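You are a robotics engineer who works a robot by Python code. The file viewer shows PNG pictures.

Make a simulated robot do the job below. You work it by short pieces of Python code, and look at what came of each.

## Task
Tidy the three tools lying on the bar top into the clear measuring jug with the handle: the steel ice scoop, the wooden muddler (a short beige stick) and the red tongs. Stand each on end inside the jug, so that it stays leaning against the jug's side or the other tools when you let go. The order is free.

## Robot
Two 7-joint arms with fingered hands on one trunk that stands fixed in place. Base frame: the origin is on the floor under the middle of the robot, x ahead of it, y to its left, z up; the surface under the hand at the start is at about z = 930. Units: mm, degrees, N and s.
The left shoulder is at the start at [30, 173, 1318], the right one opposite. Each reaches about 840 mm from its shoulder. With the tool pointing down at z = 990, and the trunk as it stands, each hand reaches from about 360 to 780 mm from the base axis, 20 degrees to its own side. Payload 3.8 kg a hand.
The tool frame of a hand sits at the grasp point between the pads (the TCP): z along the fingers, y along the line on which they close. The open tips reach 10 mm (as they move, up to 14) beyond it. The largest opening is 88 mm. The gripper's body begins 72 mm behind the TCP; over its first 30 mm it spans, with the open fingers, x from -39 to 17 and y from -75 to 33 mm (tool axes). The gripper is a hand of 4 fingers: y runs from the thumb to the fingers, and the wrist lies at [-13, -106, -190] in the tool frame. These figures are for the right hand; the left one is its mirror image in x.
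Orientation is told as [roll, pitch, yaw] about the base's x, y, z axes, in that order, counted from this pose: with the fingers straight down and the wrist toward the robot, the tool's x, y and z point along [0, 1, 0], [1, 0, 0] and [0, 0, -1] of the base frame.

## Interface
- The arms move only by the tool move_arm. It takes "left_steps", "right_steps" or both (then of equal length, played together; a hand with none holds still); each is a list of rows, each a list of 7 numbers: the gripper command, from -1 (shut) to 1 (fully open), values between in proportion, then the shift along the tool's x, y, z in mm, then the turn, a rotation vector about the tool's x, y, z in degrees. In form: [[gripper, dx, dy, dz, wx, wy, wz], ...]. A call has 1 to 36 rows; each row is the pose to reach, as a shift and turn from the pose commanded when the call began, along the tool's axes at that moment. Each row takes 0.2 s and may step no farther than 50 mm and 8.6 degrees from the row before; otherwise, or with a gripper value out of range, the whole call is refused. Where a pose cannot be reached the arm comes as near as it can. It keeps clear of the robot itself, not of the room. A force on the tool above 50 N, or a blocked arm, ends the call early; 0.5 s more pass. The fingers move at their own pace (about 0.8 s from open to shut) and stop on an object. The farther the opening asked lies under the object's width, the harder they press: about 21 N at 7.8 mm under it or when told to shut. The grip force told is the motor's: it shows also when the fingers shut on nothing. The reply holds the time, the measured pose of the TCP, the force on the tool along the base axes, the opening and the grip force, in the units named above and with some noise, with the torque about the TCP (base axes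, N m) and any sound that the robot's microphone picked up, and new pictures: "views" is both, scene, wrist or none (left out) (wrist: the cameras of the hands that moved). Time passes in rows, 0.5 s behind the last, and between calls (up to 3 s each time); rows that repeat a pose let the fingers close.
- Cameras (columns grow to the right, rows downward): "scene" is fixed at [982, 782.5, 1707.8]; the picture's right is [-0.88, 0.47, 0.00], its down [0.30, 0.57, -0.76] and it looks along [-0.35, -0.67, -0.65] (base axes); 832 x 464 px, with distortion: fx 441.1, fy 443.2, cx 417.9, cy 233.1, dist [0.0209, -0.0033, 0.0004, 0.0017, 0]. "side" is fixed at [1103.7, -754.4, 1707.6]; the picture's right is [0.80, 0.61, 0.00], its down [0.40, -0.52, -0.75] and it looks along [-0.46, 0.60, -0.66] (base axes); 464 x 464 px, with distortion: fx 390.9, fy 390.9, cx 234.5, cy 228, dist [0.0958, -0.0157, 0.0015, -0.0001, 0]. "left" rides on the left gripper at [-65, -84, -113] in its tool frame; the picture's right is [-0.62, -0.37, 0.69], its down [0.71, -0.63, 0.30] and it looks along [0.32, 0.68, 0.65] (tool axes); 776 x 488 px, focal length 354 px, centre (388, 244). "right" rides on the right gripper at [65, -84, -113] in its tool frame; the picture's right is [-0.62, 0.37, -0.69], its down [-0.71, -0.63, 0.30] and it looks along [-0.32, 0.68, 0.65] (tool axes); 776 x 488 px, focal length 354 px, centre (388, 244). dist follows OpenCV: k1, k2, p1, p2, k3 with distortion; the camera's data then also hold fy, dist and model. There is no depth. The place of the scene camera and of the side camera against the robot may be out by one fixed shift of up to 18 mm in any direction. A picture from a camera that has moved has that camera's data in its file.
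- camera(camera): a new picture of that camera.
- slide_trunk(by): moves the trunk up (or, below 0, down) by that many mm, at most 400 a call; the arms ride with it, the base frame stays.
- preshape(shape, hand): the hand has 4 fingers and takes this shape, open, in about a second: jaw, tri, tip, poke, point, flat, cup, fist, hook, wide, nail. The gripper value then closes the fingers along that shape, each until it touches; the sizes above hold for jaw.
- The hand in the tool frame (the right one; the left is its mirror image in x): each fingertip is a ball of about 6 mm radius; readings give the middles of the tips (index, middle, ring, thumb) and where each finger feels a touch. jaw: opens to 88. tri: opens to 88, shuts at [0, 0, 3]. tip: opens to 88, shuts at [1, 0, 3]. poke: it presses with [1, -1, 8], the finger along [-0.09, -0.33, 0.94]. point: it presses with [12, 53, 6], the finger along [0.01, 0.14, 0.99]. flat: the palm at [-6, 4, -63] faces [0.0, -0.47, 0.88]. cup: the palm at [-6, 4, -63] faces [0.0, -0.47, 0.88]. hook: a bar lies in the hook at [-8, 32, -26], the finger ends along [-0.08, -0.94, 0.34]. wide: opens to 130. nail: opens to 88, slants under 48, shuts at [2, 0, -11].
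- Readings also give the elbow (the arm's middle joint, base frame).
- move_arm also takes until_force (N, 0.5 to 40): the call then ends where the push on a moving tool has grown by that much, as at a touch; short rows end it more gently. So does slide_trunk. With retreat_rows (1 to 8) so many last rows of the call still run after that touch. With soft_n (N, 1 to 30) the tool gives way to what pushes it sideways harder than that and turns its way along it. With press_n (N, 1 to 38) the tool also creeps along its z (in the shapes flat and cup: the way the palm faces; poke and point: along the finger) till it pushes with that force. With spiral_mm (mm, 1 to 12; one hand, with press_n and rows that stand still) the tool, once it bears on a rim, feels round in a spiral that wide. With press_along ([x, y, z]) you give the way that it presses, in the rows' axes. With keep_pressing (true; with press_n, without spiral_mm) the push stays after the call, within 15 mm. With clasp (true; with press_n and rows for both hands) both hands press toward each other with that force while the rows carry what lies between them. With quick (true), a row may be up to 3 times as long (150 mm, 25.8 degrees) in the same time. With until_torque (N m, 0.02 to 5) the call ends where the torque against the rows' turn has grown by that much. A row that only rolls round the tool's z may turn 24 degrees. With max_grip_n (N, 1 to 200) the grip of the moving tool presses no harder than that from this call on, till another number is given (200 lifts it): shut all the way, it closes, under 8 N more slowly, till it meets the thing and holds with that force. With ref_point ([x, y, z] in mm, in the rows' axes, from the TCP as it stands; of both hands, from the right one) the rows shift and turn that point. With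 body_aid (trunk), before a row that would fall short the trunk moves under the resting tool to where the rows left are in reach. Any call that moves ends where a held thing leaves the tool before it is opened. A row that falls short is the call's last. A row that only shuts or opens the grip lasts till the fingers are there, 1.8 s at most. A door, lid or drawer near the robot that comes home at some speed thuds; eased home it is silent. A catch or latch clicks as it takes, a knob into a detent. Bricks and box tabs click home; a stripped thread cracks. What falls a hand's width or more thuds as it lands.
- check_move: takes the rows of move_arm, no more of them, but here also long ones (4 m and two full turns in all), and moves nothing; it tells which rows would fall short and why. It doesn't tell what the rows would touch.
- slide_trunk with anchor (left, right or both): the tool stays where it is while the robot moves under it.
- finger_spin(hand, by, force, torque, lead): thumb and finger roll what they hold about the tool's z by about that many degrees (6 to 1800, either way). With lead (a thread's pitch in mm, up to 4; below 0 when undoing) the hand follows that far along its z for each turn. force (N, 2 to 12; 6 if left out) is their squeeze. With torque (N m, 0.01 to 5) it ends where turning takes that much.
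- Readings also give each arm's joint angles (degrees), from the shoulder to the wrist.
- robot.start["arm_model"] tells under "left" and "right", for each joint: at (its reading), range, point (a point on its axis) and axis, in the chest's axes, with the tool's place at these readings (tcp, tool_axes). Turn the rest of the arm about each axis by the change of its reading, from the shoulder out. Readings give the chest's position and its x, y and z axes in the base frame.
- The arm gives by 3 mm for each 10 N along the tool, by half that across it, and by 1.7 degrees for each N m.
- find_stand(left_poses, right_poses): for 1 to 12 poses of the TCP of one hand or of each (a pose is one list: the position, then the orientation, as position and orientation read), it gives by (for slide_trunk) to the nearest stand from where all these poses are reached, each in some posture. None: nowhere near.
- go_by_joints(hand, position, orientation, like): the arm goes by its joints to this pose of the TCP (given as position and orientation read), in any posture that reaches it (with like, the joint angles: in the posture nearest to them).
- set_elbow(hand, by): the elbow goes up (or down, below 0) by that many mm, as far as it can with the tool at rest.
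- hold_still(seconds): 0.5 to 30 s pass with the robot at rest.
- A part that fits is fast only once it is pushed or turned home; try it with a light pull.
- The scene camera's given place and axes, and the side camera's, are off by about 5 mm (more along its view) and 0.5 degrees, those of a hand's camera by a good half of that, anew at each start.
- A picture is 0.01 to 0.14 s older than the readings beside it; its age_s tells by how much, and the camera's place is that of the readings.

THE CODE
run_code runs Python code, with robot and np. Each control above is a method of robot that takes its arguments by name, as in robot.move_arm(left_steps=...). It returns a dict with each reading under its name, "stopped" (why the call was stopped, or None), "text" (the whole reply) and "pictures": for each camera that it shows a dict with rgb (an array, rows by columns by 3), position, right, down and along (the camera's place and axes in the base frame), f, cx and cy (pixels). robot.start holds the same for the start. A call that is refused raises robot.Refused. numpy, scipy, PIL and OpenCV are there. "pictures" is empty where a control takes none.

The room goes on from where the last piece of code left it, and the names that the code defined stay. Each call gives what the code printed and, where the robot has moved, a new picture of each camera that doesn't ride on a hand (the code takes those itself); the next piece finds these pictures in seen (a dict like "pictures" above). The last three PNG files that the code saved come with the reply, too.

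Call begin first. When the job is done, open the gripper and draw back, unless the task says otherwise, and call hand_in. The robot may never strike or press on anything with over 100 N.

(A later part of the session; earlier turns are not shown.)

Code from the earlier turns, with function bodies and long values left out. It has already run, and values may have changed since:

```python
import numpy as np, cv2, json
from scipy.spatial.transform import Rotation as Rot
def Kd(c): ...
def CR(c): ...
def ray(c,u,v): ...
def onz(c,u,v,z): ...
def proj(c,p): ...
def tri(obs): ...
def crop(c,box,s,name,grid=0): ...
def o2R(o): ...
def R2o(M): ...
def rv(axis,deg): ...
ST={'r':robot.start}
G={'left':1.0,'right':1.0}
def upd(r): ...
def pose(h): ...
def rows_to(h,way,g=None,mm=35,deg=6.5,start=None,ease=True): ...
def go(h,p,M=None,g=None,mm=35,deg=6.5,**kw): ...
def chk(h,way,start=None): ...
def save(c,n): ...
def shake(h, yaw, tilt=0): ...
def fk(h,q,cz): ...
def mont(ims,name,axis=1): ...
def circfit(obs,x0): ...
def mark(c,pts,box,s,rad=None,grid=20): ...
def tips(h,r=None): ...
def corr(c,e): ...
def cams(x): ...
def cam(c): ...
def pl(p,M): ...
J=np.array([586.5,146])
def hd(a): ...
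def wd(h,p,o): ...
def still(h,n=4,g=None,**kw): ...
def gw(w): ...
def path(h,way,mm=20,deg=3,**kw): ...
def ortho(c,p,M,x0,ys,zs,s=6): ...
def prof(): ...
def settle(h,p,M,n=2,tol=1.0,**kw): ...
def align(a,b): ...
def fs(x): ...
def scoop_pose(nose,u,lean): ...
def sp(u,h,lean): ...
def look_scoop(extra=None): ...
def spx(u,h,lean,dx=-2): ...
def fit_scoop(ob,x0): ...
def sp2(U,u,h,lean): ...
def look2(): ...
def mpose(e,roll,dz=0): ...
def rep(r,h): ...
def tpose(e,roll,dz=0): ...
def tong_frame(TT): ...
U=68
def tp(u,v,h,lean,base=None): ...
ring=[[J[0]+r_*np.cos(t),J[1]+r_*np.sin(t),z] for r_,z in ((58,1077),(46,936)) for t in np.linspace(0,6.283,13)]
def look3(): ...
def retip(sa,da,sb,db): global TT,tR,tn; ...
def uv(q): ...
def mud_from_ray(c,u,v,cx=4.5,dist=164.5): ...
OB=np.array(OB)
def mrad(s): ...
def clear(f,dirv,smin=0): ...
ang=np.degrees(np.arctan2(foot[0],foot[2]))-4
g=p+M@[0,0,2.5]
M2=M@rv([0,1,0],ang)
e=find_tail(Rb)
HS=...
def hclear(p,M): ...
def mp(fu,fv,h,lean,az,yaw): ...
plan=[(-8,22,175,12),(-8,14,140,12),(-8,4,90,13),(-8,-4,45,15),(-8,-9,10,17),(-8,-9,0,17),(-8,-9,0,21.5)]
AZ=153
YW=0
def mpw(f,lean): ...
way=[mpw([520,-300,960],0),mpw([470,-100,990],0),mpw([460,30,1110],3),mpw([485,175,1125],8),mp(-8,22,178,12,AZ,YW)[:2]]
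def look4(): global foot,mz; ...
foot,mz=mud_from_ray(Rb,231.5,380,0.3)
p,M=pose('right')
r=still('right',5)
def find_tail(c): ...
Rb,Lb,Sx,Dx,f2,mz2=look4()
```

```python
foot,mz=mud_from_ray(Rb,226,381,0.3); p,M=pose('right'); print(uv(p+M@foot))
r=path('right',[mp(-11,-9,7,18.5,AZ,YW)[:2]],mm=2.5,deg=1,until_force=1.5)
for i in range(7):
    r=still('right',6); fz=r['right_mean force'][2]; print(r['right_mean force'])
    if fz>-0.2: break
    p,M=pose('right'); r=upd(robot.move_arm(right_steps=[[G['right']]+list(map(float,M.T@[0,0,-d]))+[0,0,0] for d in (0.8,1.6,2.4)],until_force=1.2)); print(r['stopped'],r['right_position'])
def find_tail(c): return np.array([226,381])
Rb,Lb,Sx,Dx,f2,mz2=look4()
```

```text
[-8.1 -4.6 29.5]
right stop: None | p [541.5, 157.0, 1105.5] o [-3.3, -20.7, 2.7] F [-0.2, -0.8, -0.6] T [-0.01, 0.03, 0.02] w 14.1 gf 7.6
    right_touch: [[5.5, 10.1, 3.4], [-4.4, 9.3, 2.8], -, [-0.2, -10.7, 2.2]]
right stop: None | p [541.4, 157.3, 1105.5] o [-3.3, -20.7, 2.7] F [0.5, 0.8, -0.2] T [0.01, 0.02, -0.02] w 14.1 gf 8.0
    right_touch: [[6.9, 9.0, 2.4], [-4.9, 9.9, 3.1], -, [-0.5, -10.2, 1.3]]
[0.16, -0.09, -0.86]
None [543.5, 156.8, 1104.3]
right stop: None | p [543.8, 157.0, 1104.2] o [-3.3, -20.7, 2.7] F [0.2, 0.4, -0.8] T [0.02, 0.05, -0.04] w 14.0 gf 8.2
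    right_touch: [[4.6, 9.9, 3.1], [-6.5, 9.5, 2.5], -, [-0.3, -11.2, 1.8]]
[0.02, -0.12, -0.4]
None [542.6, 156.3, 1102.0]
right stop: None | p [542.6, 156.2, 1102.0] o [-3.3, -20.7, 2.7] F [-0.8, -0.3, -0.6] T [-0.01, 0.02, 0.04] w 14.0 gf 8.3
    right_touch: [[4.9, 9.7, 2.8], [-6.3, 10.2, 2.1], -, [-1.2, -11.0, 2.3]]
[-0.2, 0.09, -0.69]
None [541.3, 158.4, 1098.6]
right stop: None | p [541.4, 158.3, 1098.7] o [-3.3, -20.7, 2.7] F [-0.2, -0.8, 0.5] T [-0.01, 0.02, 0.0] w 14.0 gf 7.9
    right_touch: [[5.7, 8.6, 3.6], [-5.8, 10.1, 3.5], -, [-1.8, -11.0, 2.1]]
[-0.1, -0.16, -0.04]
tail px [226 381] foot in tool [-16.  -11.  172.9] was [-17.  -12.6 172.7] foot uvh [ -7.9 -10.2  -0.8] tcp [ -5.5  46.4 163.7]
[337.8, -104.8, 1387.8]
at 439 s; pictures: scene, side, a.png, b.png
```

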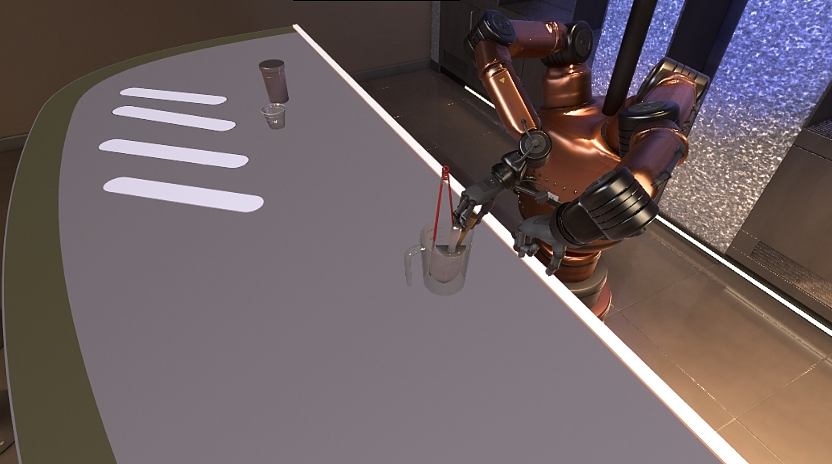

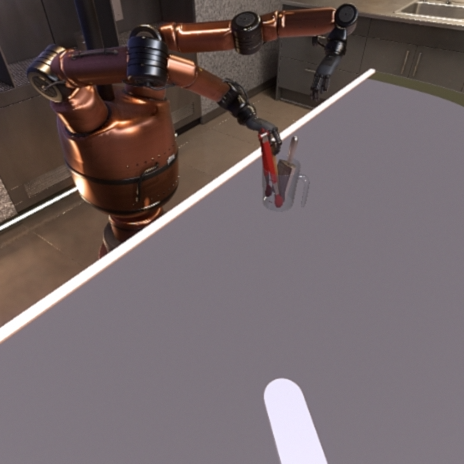

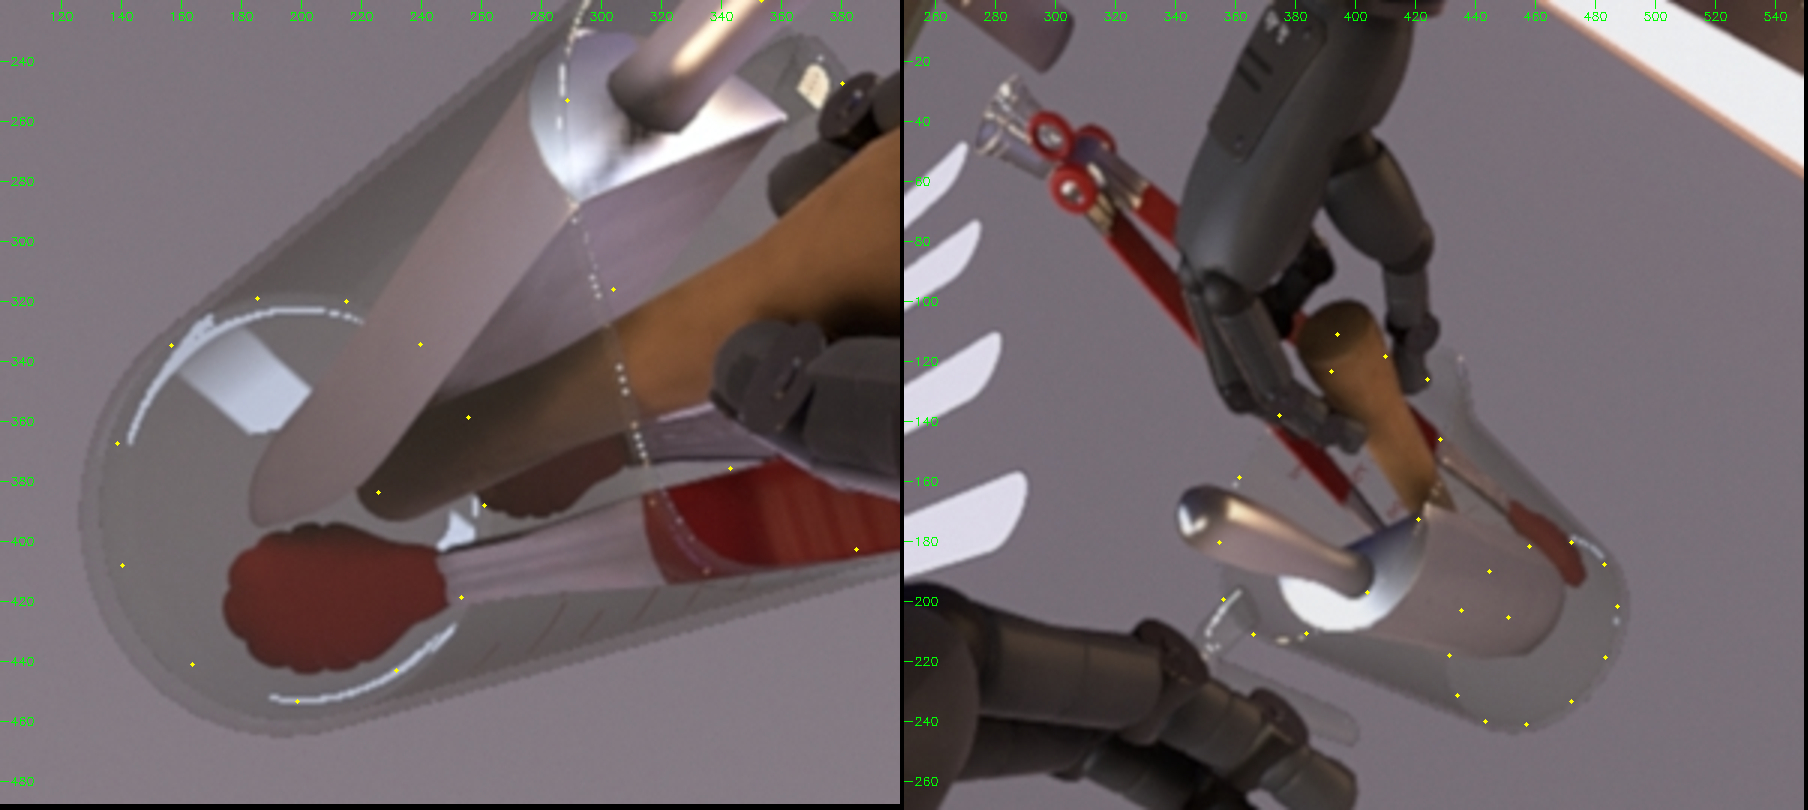

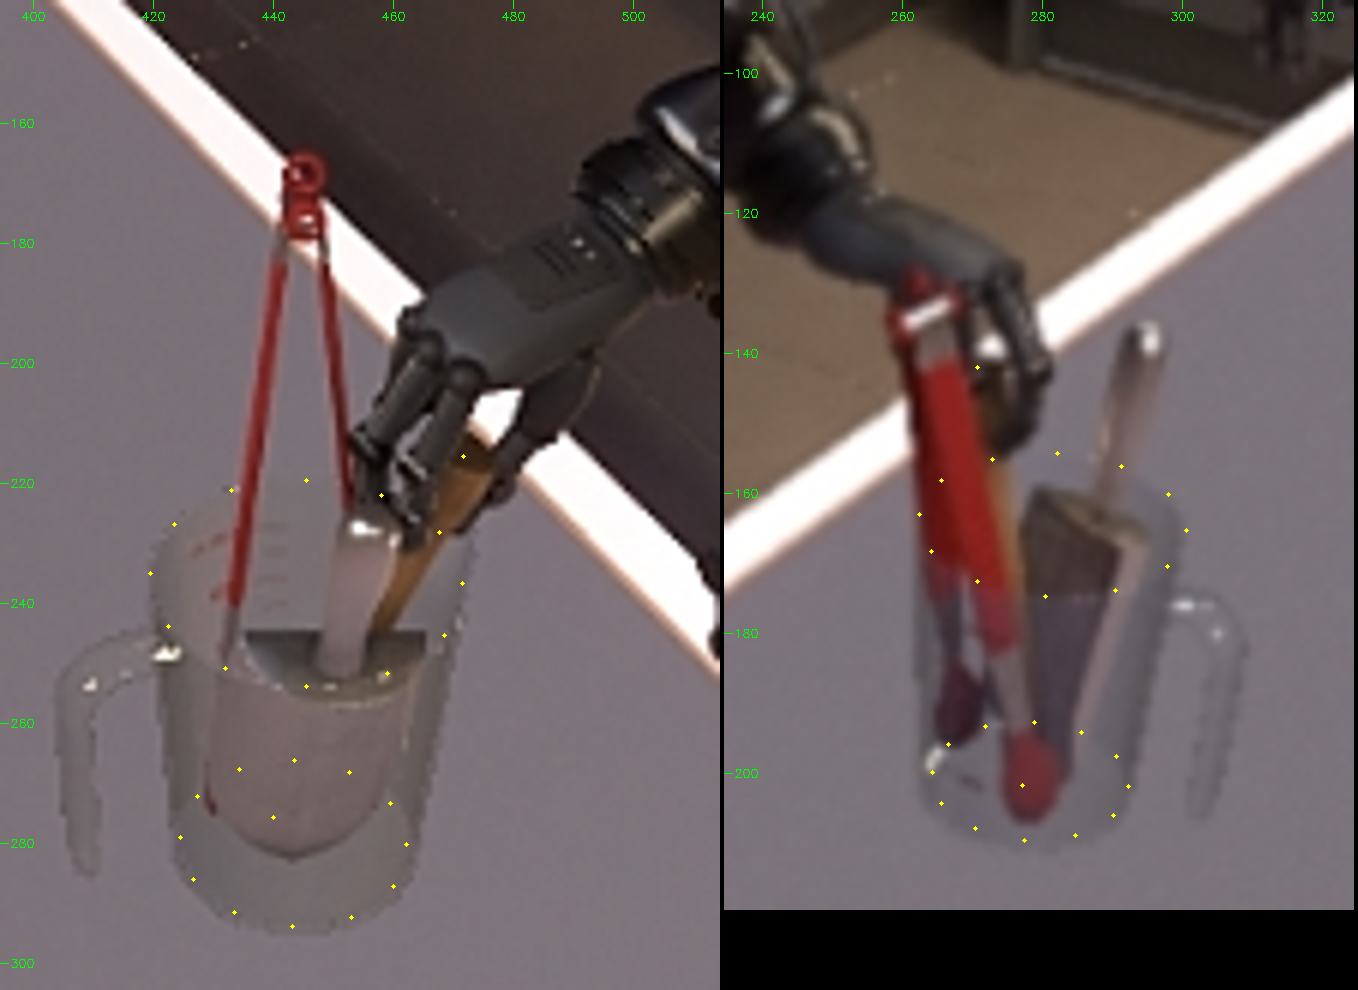

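```python
p,M=pose('right'); fw=p+M@foot
Rr=rv(np.cross([0,0,1],np.r_[hd(AZ),0]),2.3)
r=go('right',fw+Rr@(p-fw)+[0,0,0.3],Rr@M,mm=1.5,deg=.5,until_force=2)
r=still('right',3,g=gw(21),max_grip_n=200)
r=still('right',2,g=gw(27))
p,M=pose('right'); upv=-(M@mz)
r=go('right',p+upv*7+np.r_[hd(AZ)*2,0],M,mm=2,until_force=2)
r=still('right',3,g=gw(44))
r=still('right',4); print(r['right_mean force'])
Rb,Lb,Sx,Dx,f2,mz2=look4()
```

```text
right stop: None | p [536.1, 161.2, 1095.9] o [-4.6, -22.7, 3.2] F [0.2, 0.5, -0.5] T [0.01, 0.01, -0.02] w 13.9 gf 8.3
    right_touch: [[5.0, 9.2, 3.7], [-6.8, 9.8, 3.0], -, [-1.0, -10.6, 2.4]]
right stop: None | p [536.1, 161.2, 1096.1] o [-4.6, -22.7, 3.2] F [-0.3, -0.5, -0.3] T [0.0, -0.01, 0.0] w 20.1 gf 0.1
right stop: None | p [536.1, 161.2, 1096.1] o [-4.6, -22.7, 3.2] F [-0.6, 0.8, 0.1] T [-0.03, 0.0, -0.02] w 26.6 gf 0.0
right stop: None | p [530.9, 162.4, 1104.6] o [-4.6, -22.7, 3.2] F [-0.4, 0.2, -0.4] T [-0.03, -0.03, 0.0] w 26.2 gf 0.0
right stop: None | p [530.9, 162.3, 1104.4] o [-4.6, -22.7, 3.2] F [0.2, 0.7, -0.2] T [-0.01, -0.01, 0.02] w 42.6 gf 0.0
right stop: None | p [530.9, 162.3, 1104.5] o [-4.6, -22.7, 3.2] F [0.6, 0.2, 0.3] T [0.01, -0.02, 0.02] w 42.6 gf 0.0
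[0.01, 0.27, -0.06]
tail px [226 381] foot in tool [-16.1 -10.3 172.9] was [-17.  -12.6 172.7] foot uvh [-8.7 -6.2  7.7] tcp [ -5.7  57.7 169.5]
[333.7, -99.3, 1392.5]
at 446 s; pictures: scene, side, a.png, b.png
```

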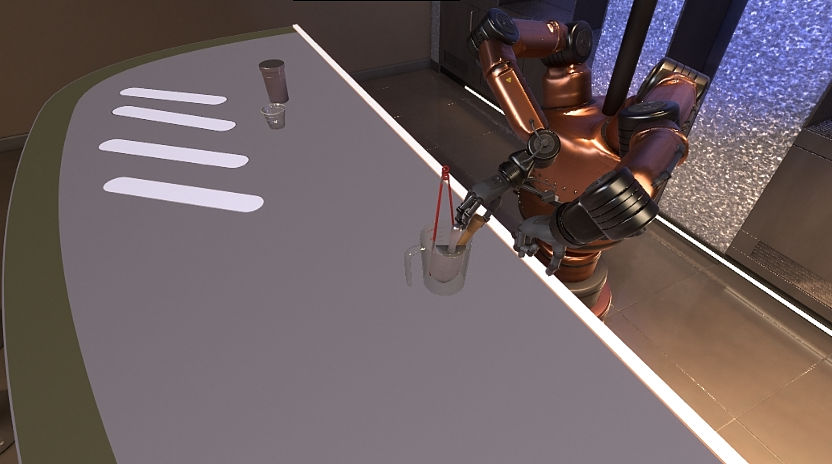

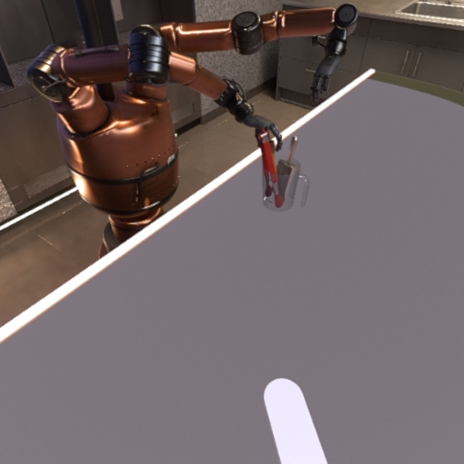

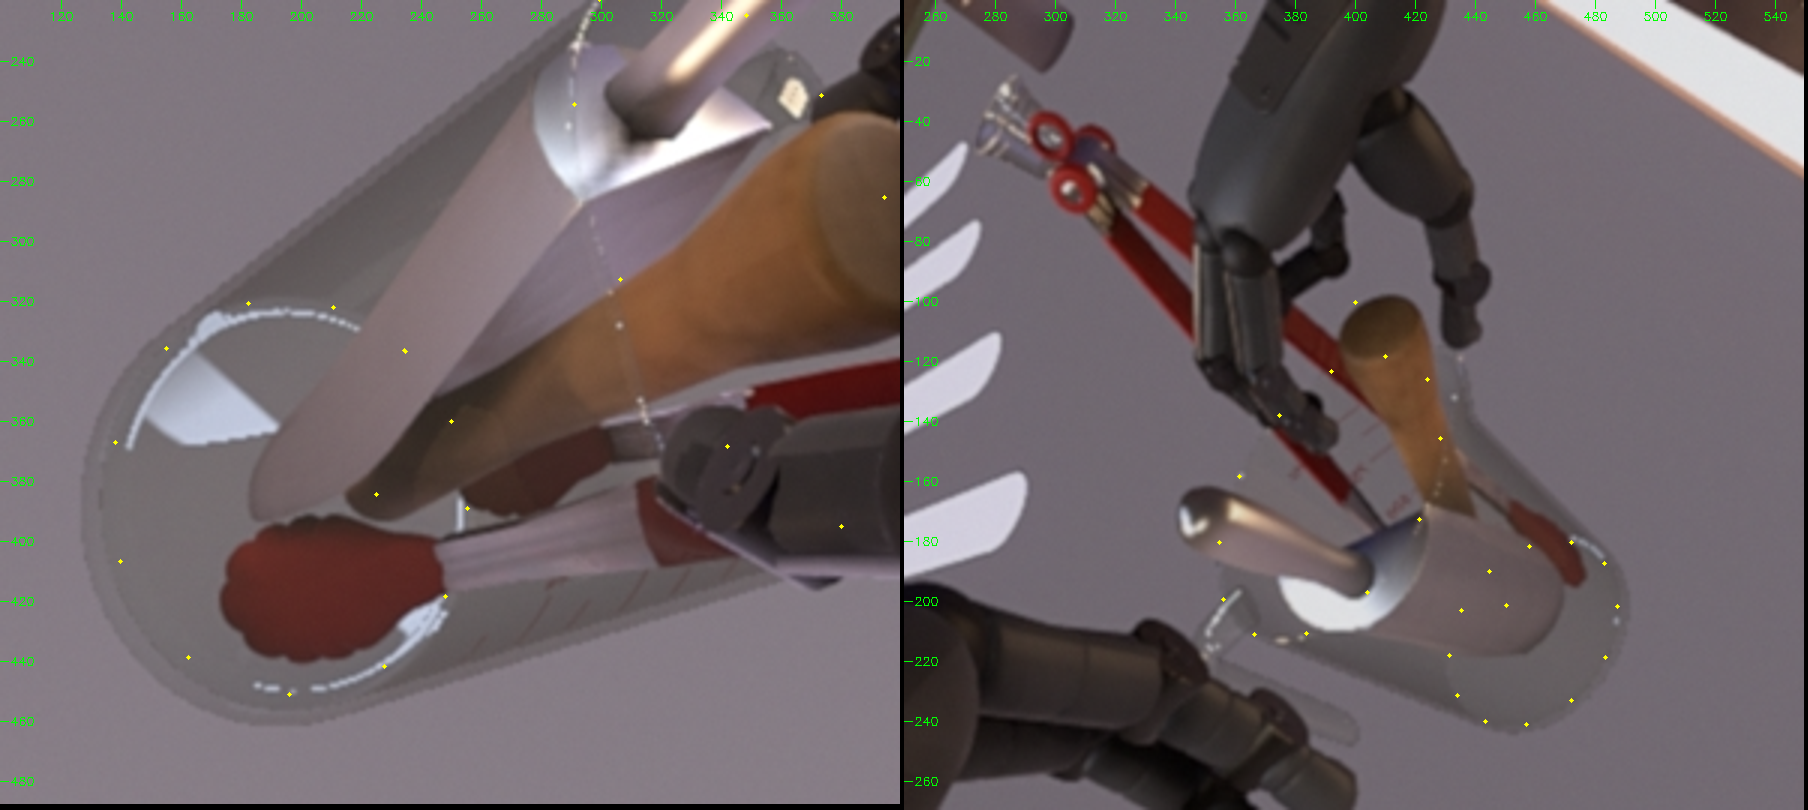

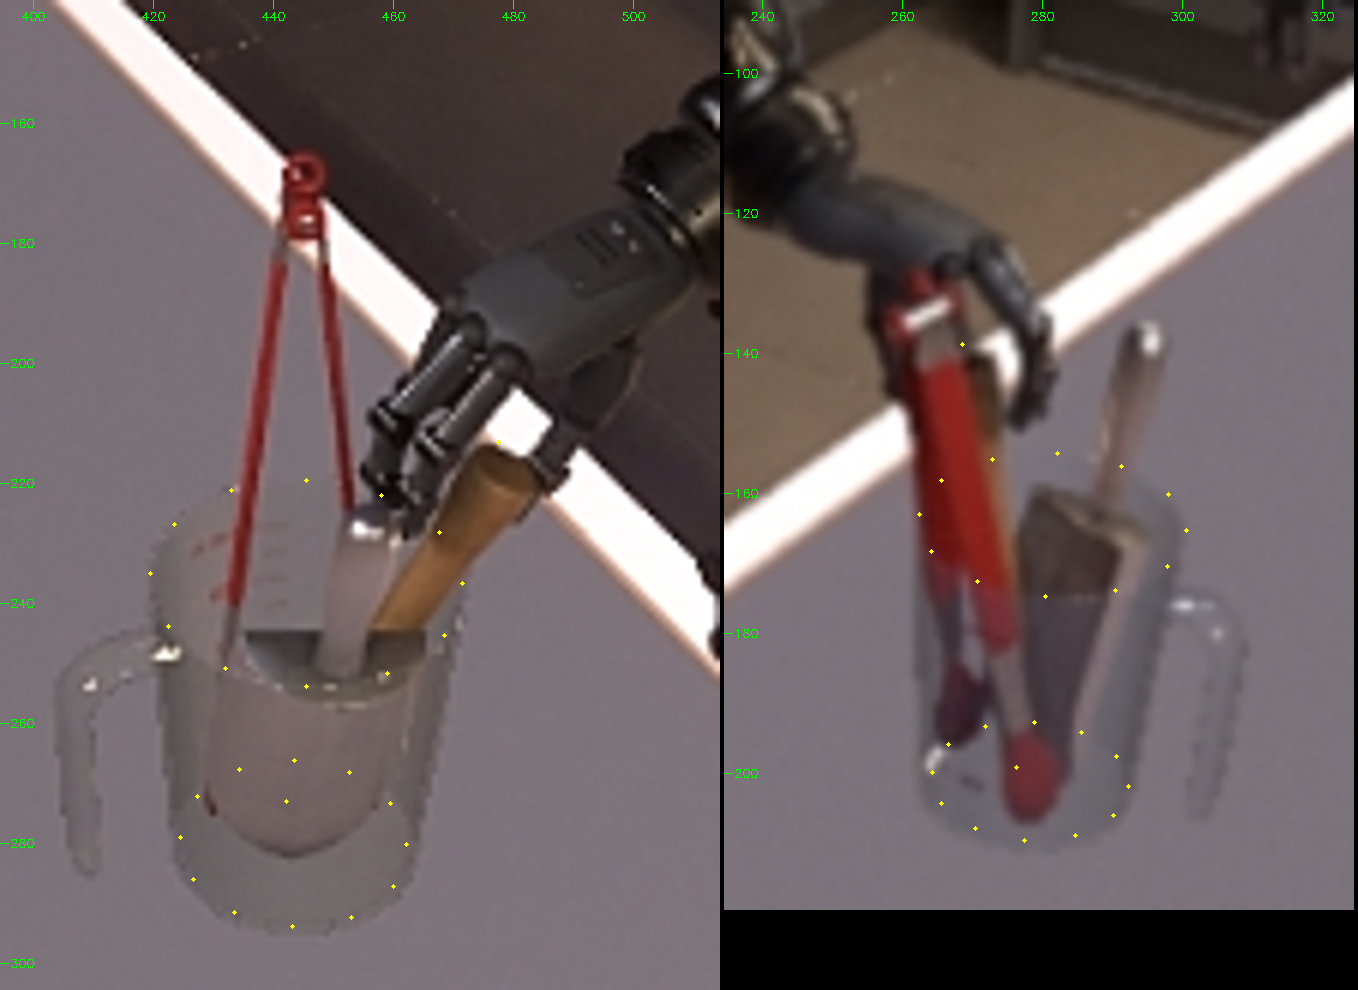

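```python
import inspect
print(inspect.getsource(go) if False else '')
p,M=pose('right'); print(p, M, mz, M@mz)
upv=-(M@mz); print(upv)
cs=cam('scene'); cd=cam('side'); cl=cam('left'); cr=cam('right')
from PIL import Image
Image.fromarray(cl['rgb']).save('l.png'); Image.fromarray(cr['rgb']).save('r.png')
```

```text
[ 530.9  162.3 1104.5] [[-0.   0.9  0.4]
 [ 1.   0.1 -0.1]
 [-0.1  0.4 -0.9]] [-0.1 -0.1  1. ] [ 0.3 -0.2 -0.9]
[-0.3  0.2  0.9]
at 446 s; pictures: l.png, r.png
```

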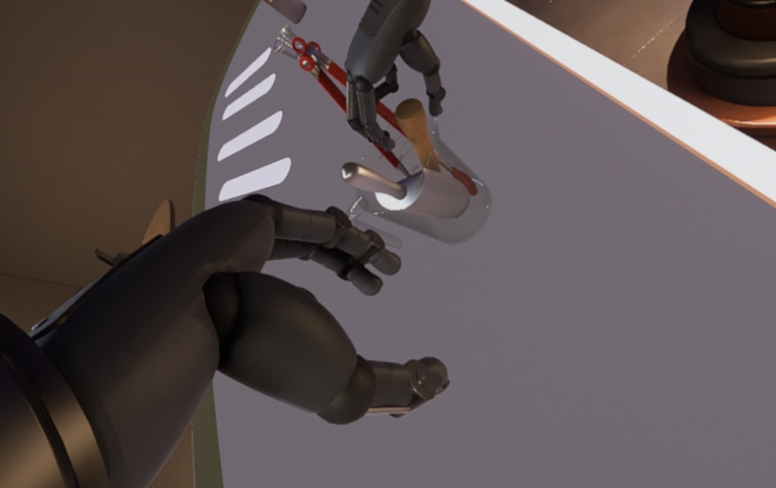

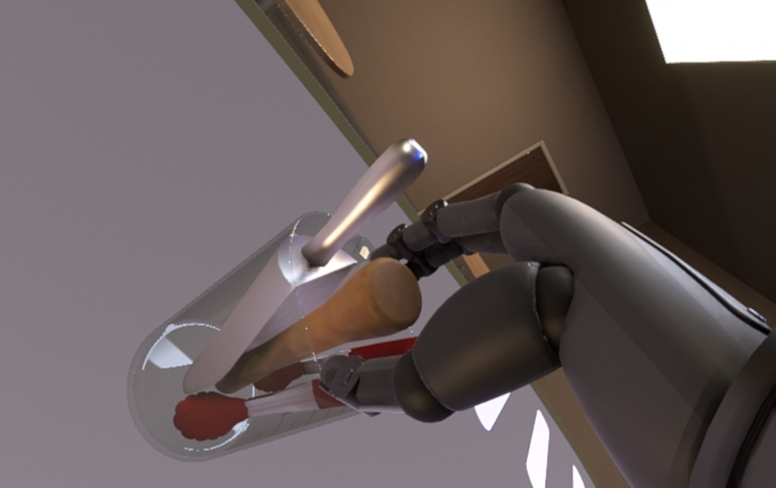

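```python
p,M=pose('right'); upv=-(M@mz)
r=go('right',p+upv*55,M,mm=5,until_force=2)
print(r['text'] if isinstance(r,dict) else r)
cl=cam('left'); cr=cam('right')
Image.fromarray(cl['rgb']).save('l.png'); Image.fromarray(cr['rgb']).save('r.png')
```

```text
right stop: None | p [513.0, 173.1, 1154.5] o [-4.6, -22.6, 3.2] F [0.4, 0.6, -0.3] T [0.03, 0.02, -0.01] w 42.6 gf 0.1
t: 448.3
left_position: [557.2, 394.1, 1202.0]
left_orientation: [0.0, 0.3, -82.8]
left_contact_force: [0.6, 0.3, -0.2]
left_ft_torque: [0.0, 0.02, 0.02]
left_grip_width: 43.0
left_grip_force: 0.0
left_shape: tri
left_fingertips: [[-7.8, 27.8, 3.0], [7.0, 27.6, 3.3], [21.7, -6.4, -47.0], [0.3, -28.6, 1.2]]
left_joint angles: [33.0, 68.6, 53.8, 12.7, -33.1, 105.1, -101.6]
left_elbow: [301.6, 341.1, 1352.0]
right_position: [513.0, 173.1, 1154.5]
right_orientation: [-4.6, -22.6, 3.2]
right_contact_force: [0.4, 0.6, -0.3]
right_ft_torque: [0.03, 0.02, -0.01]
right_grip_width: 42.6
right_grip_force: 0.1
right_shape: tri
right_fingertips: [[7.4, 28.3, 4.5], [-7.3, 28.0, 3.4], [-20.9, -5.5, -46.6], [0.0, -27.7, 3.5]]
right_joint angles: [-15.4, 70.6, 40.4, 97.9, -128.8, 79.3, 112.8]
right_elbow: [325.5, -103.1, 1422.1]
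right joints allow a turn about the tool's z of: [100.0, -70.0]
trunk travel left (down, up): [-319.0, 271.0]
chest position: [0.3, 0.3, 1310.5]
chest axes: [[1.0, 0.0, -0.0003], [0.0, 1.0, -0.0001], [0.0003, 0.0001, 1.0]]
at 448 s; pictures: scene, side, l.png, r.png
```

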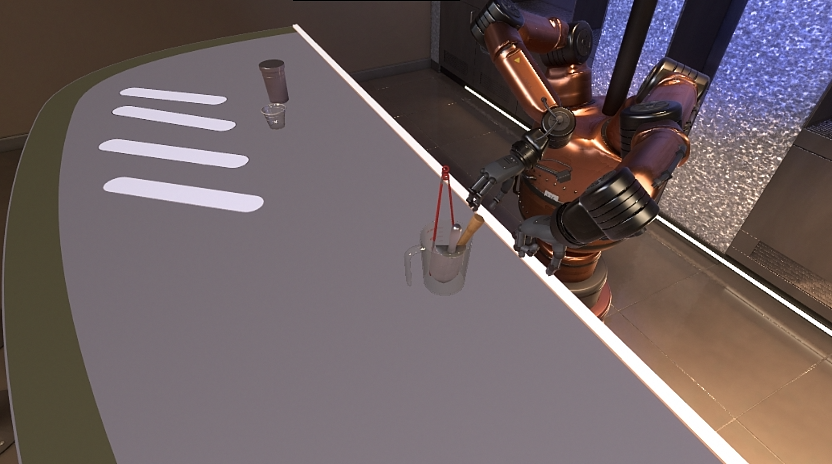

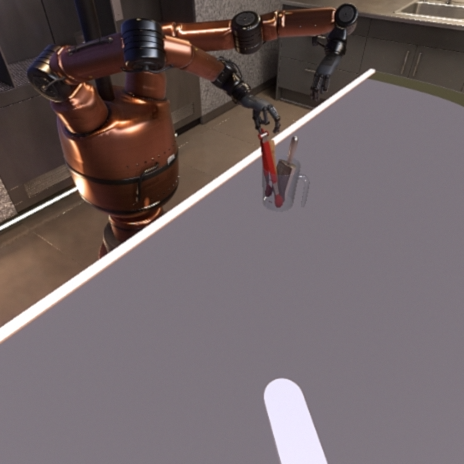

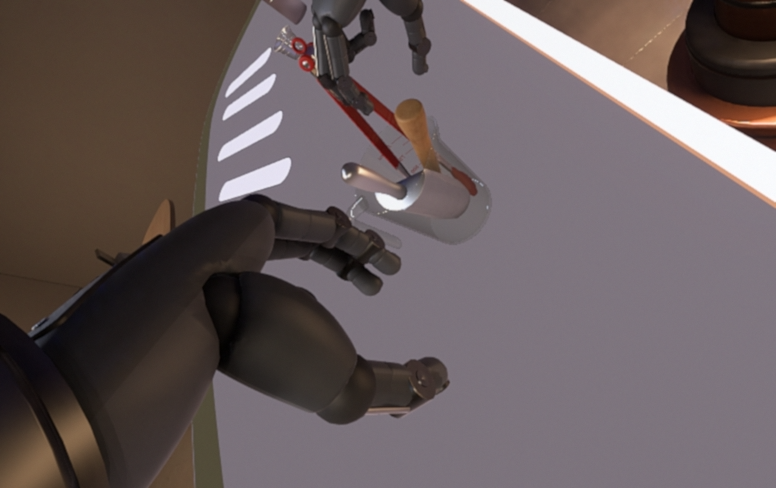

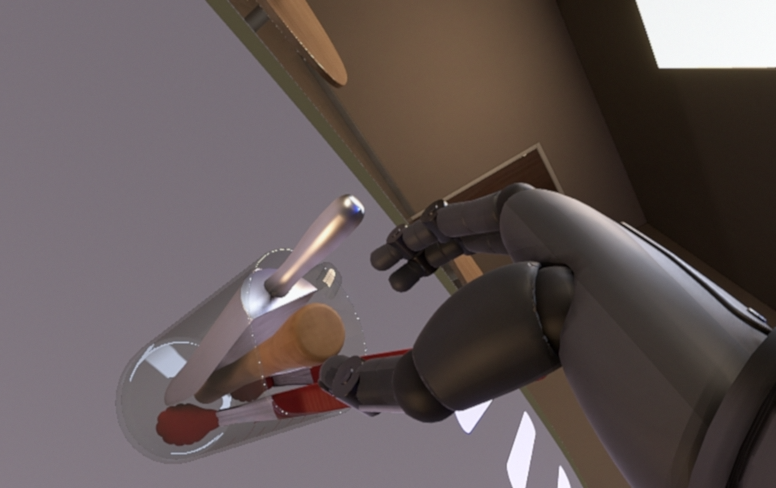

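```python
p,M=pose('right')
r=go('right',np.array([470,180,1230.]),M,mm=8,until_force=3)
r=go('right',np.array([430,150,1290.]),M,mm=12)
cl=cam('left'); cr=cam('right')
Image.fromarray(cl['rgb']).save('l.png'); Image.fromarray(cr['rgb']).save('r.png')
```

```text
right stop: None | p [471.8, 179.1, 1230.6] o [-4.6, -22.7, 3.2] F [0.8, 0.5, 0.0] T [0.0, -0.03, 0.03] w 42.6 gf 0.1
right stop: None | p [430.4, 150.3, 1289.2] o [-4.6, -22.7, 3.2] F [-0.6, 0.2, -0.1] T [0.0, 0.0, 0.01] w 42.6 gf 0.1
at 454 s; pictures: scene, side, l.png, r.png
```

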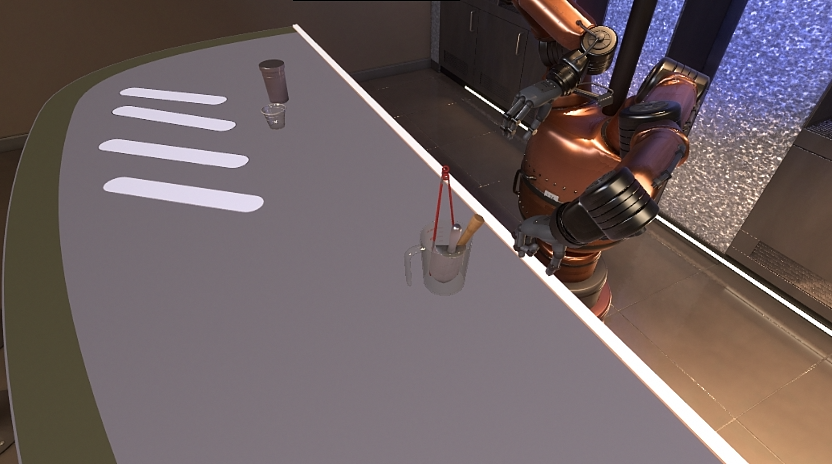

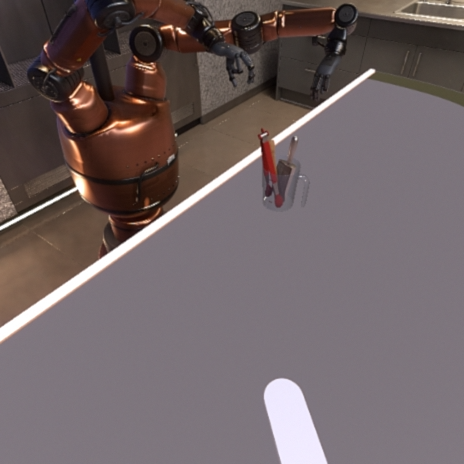

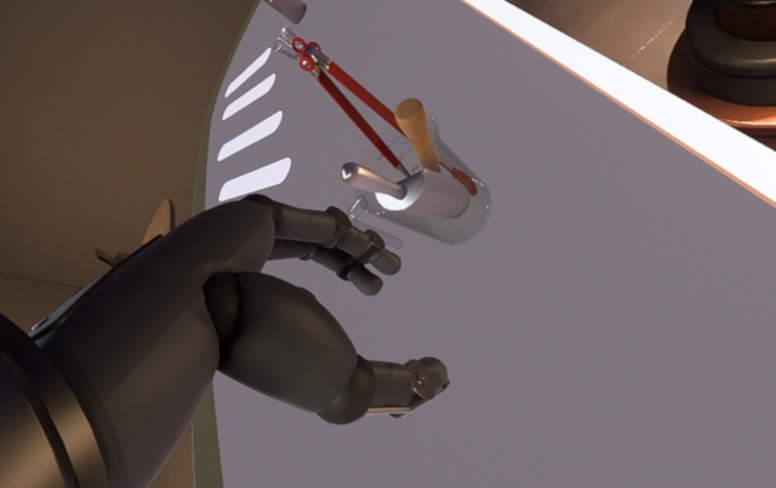

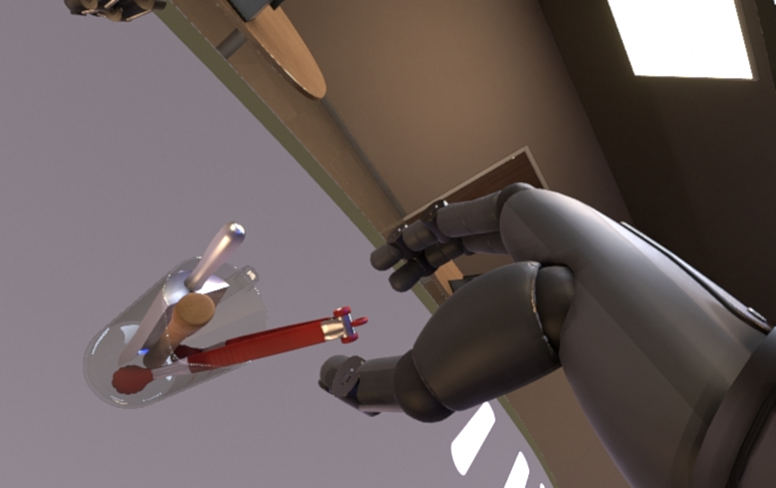

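```python
r=go('right',np.array([420,-60,1300.]),[0,-10,0],g=1,mm=20)
r=go('right',np.array([420,-245,1280.]),[0,0,0],g=1,mm=20)
r=still('left',5,g=1)
cl=cam('left'); Image.fromarray(cl['rgb']).save('l0.png')
r=robot.hold_still(seconds=8)
print(r['text'])
cl=cam('left'); Image.fromarray(cl['rgb']).save('l.png')
```

```text
right stop: None | p [419.6, -61.7, 1300.8] o [-0.1, -9.5, 0.4] F [-0.8, -0.6, -0.4] T [-0.01, 0.03, -0.03] w 82.4 gf 0.0
right stop: None | p [419.4, -244.9, 1279.8] o [0.2, -0.3, -0.4] F [-0.3, -0.6, 0.9] T [0.0, 0.04, 0.01] w 82.4 gf 0.1
left stop: None | p [557.3, 392.1, 1202.6] o [0.0, 0.4, -82.8] F [0.0, -0.2, -0.7] T [-0.03, 0.01, 0.0] w 85.9 gf 0.1
t: 469.0
left_position: [557.3, 392.1, 1202.6]
left_orientation: [0.0, 0.4, -82.8]
left_contact_force: [0.0, 1.0, 0.7]
left_mean force: [-0.05, 0.07, 0.07]
left_ft_torque: [0.02, 0.02, 0.01]
left_grip_width: 85.9
left_grip_force: 0.2
left_shape: tri
left_fingertips: [[-8.1, 49.0, 1.2], [6.8, 49.1, 3.0], [21.7, -6.4, -47.0], [-0.6, -50.2, 1.5]]
left_joint angles: [33.2, 68.5, 53.9, 13.3, -33.2, 104.8, -101.5]
left_elbow: [303.5, 343.1, 1355.2]
right_position: [420.1, -245.8, 1278.8]
right_orientation: [0.2, -0.4, -0.4]
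right_contact_force: [-0.3, -0.1, -0.2]
right_mean force: [-0.03, 0.05, -0.11]
right_ft_torque: [0.0, -0.02, 0.01]
right_grip_width: 82.4
right_grip_force: 0.0
right_shape: tri
right_fingertips: [[8.3, 48.2, 2.6], [-7.3, 50.1, 2.9], [-20.9, -5.5, -46.6], [0.0, -50.2, 1.1]]
right_joint angles: [92.2, 26.3, 103.1, 128.4, -78.2, 44.0, 52.1]
right_elbow: [63.9, -406.3, 1540.1]
trunk travel left (down, up): [-317.0, 273.0]
chest position: [0.4, 0.1, 1310.8]
chest axes: [[1.0, 0.0, -0.0003], [0.0, 1.0, 0.0], [0.0003, 0.0, 1.0]]
at 469 s; pictures: scene, side, l0.png, l.png
```

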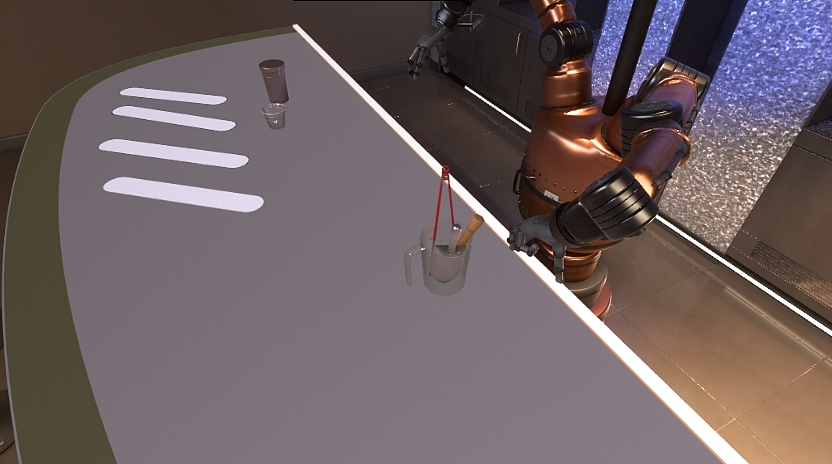

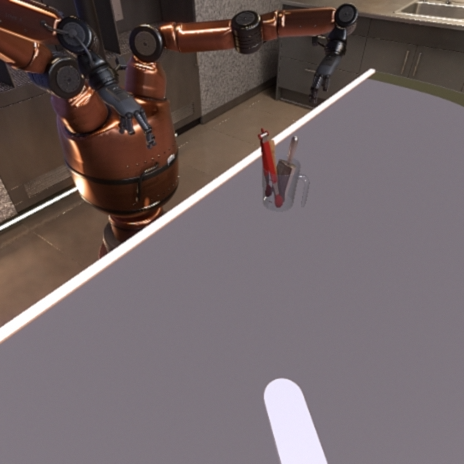

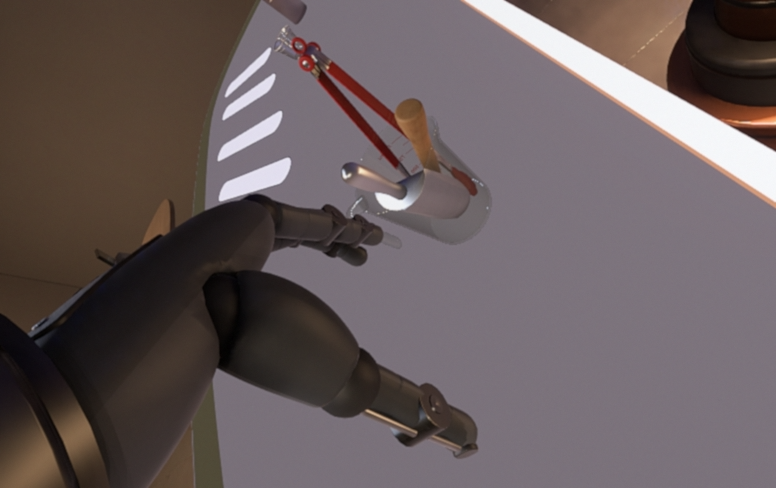

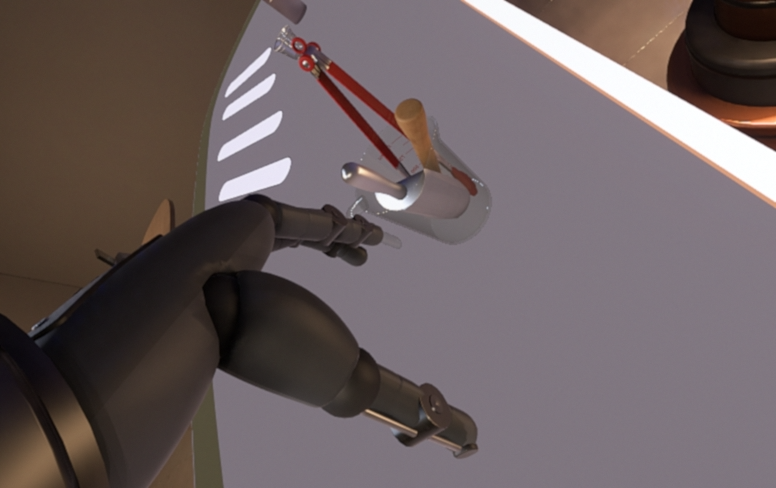

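```python
r=go('left',np.array([480,420,1290.]),[0,0,-60],g=1,mm=15)
r=robot.hold_still(seconds=5)
cs=cam('scene'); cd=cam('side')
s0=robot.start['pictures']
def cr_(rgb,box,s):
    im=Image.fromarray(rgb).crop(box); return im.resize((im.width*s,im.height*s),Image.LANCZOS)
a=[cr_(s0['scene']['rgb'],(385,140,515,305),4),cr_(cs['rgb'],(385,140,515,305),4)]
b=[cr_(s0['side']['rgb'],(235,100,335,225),5),cr_(cd['rgb'],(235,100,335,225),5)]
def row(ims,name):
    W=sum(i.width for i in ims);H=max(i.height for i in ims);o=Image.new('RGB',(W,H));x=0
    for i in ims:o.paste(i,(x,0));x+=i.width
    o.save(name)
row(a,'a.png');row(b,'b.png')
row([cr_(s0['scene']['rgb'],(235,45,315,140),5),cr_(cs['rgb'],(235,45,315,140),5)],'c.png')
```

```text
left stop: None | p [480.0, 420.5, 1289.6] o [-0.1, 0.2, -59.9] F [-0.2, 0.7, -0.4] T [-0.02, 0.03, -0.01] w 85.9 gf 0.0
at 476 s; pictures: scene, side, a.png, b.png, c.png
```

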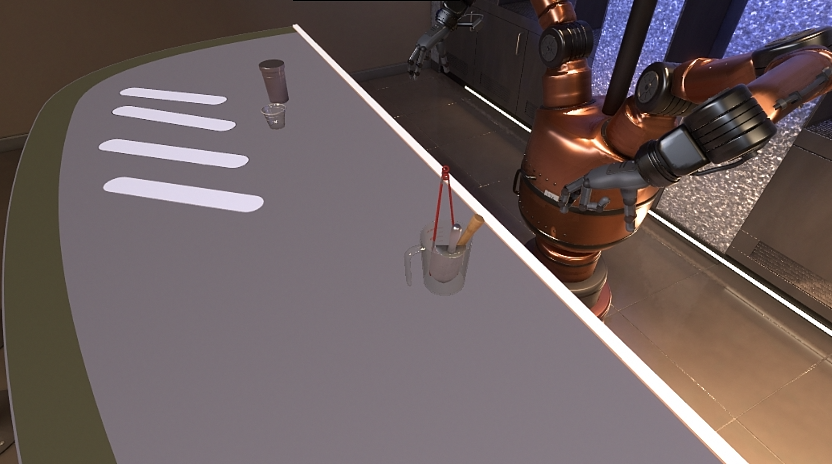

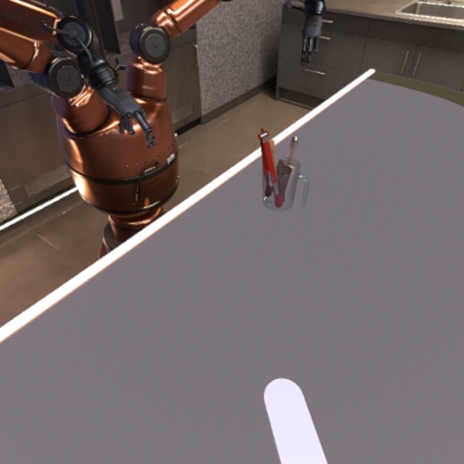

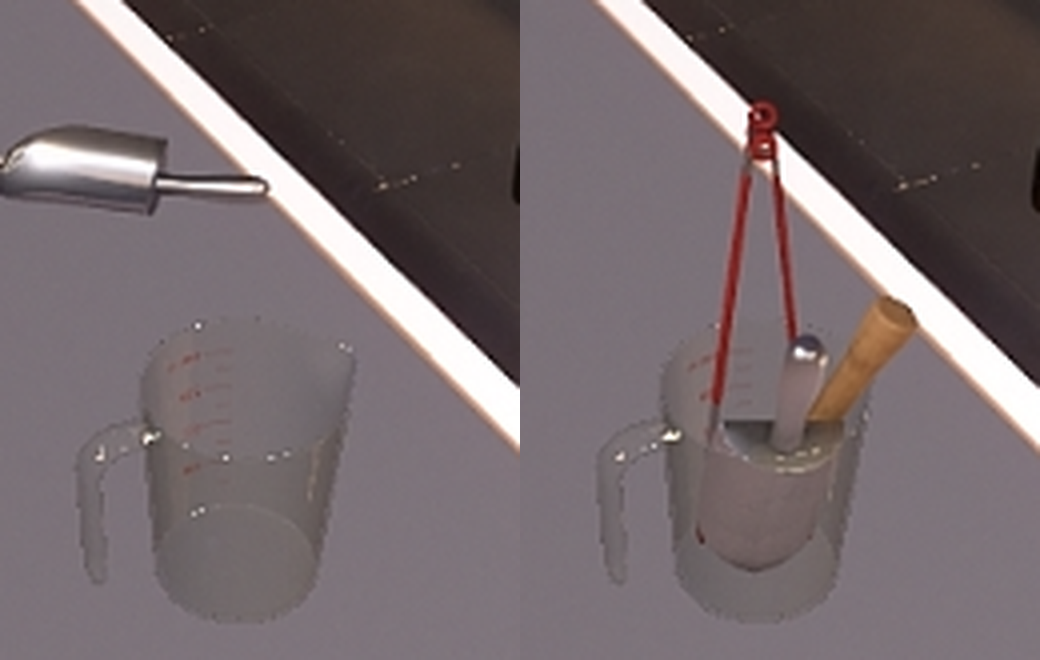

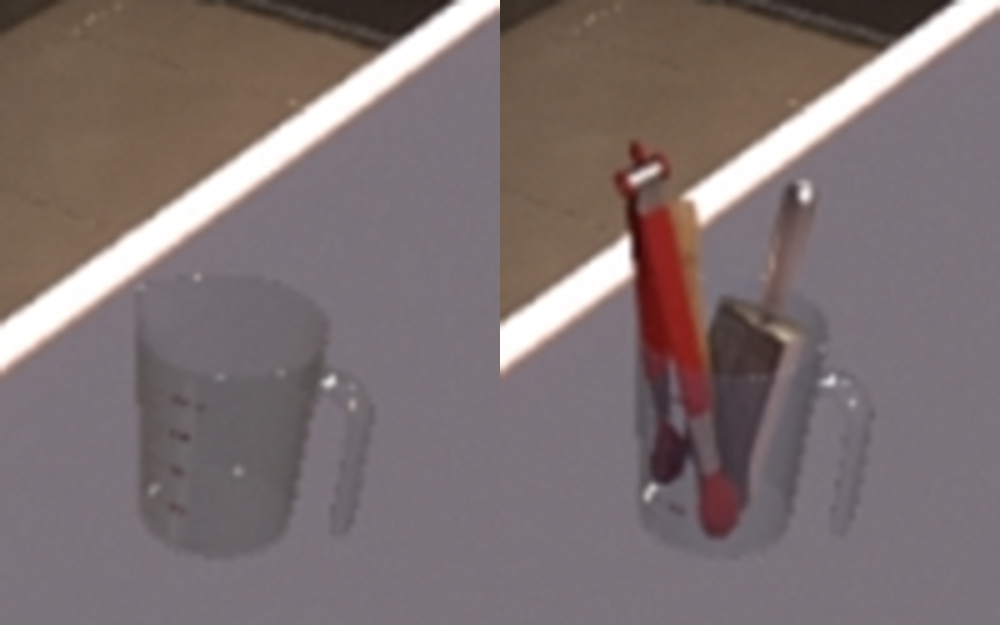

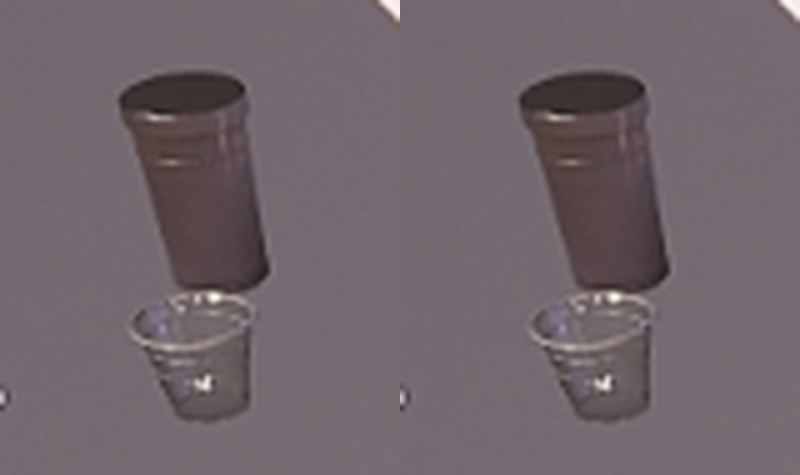

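Request:
hand_in()

```text
Handed in.
```

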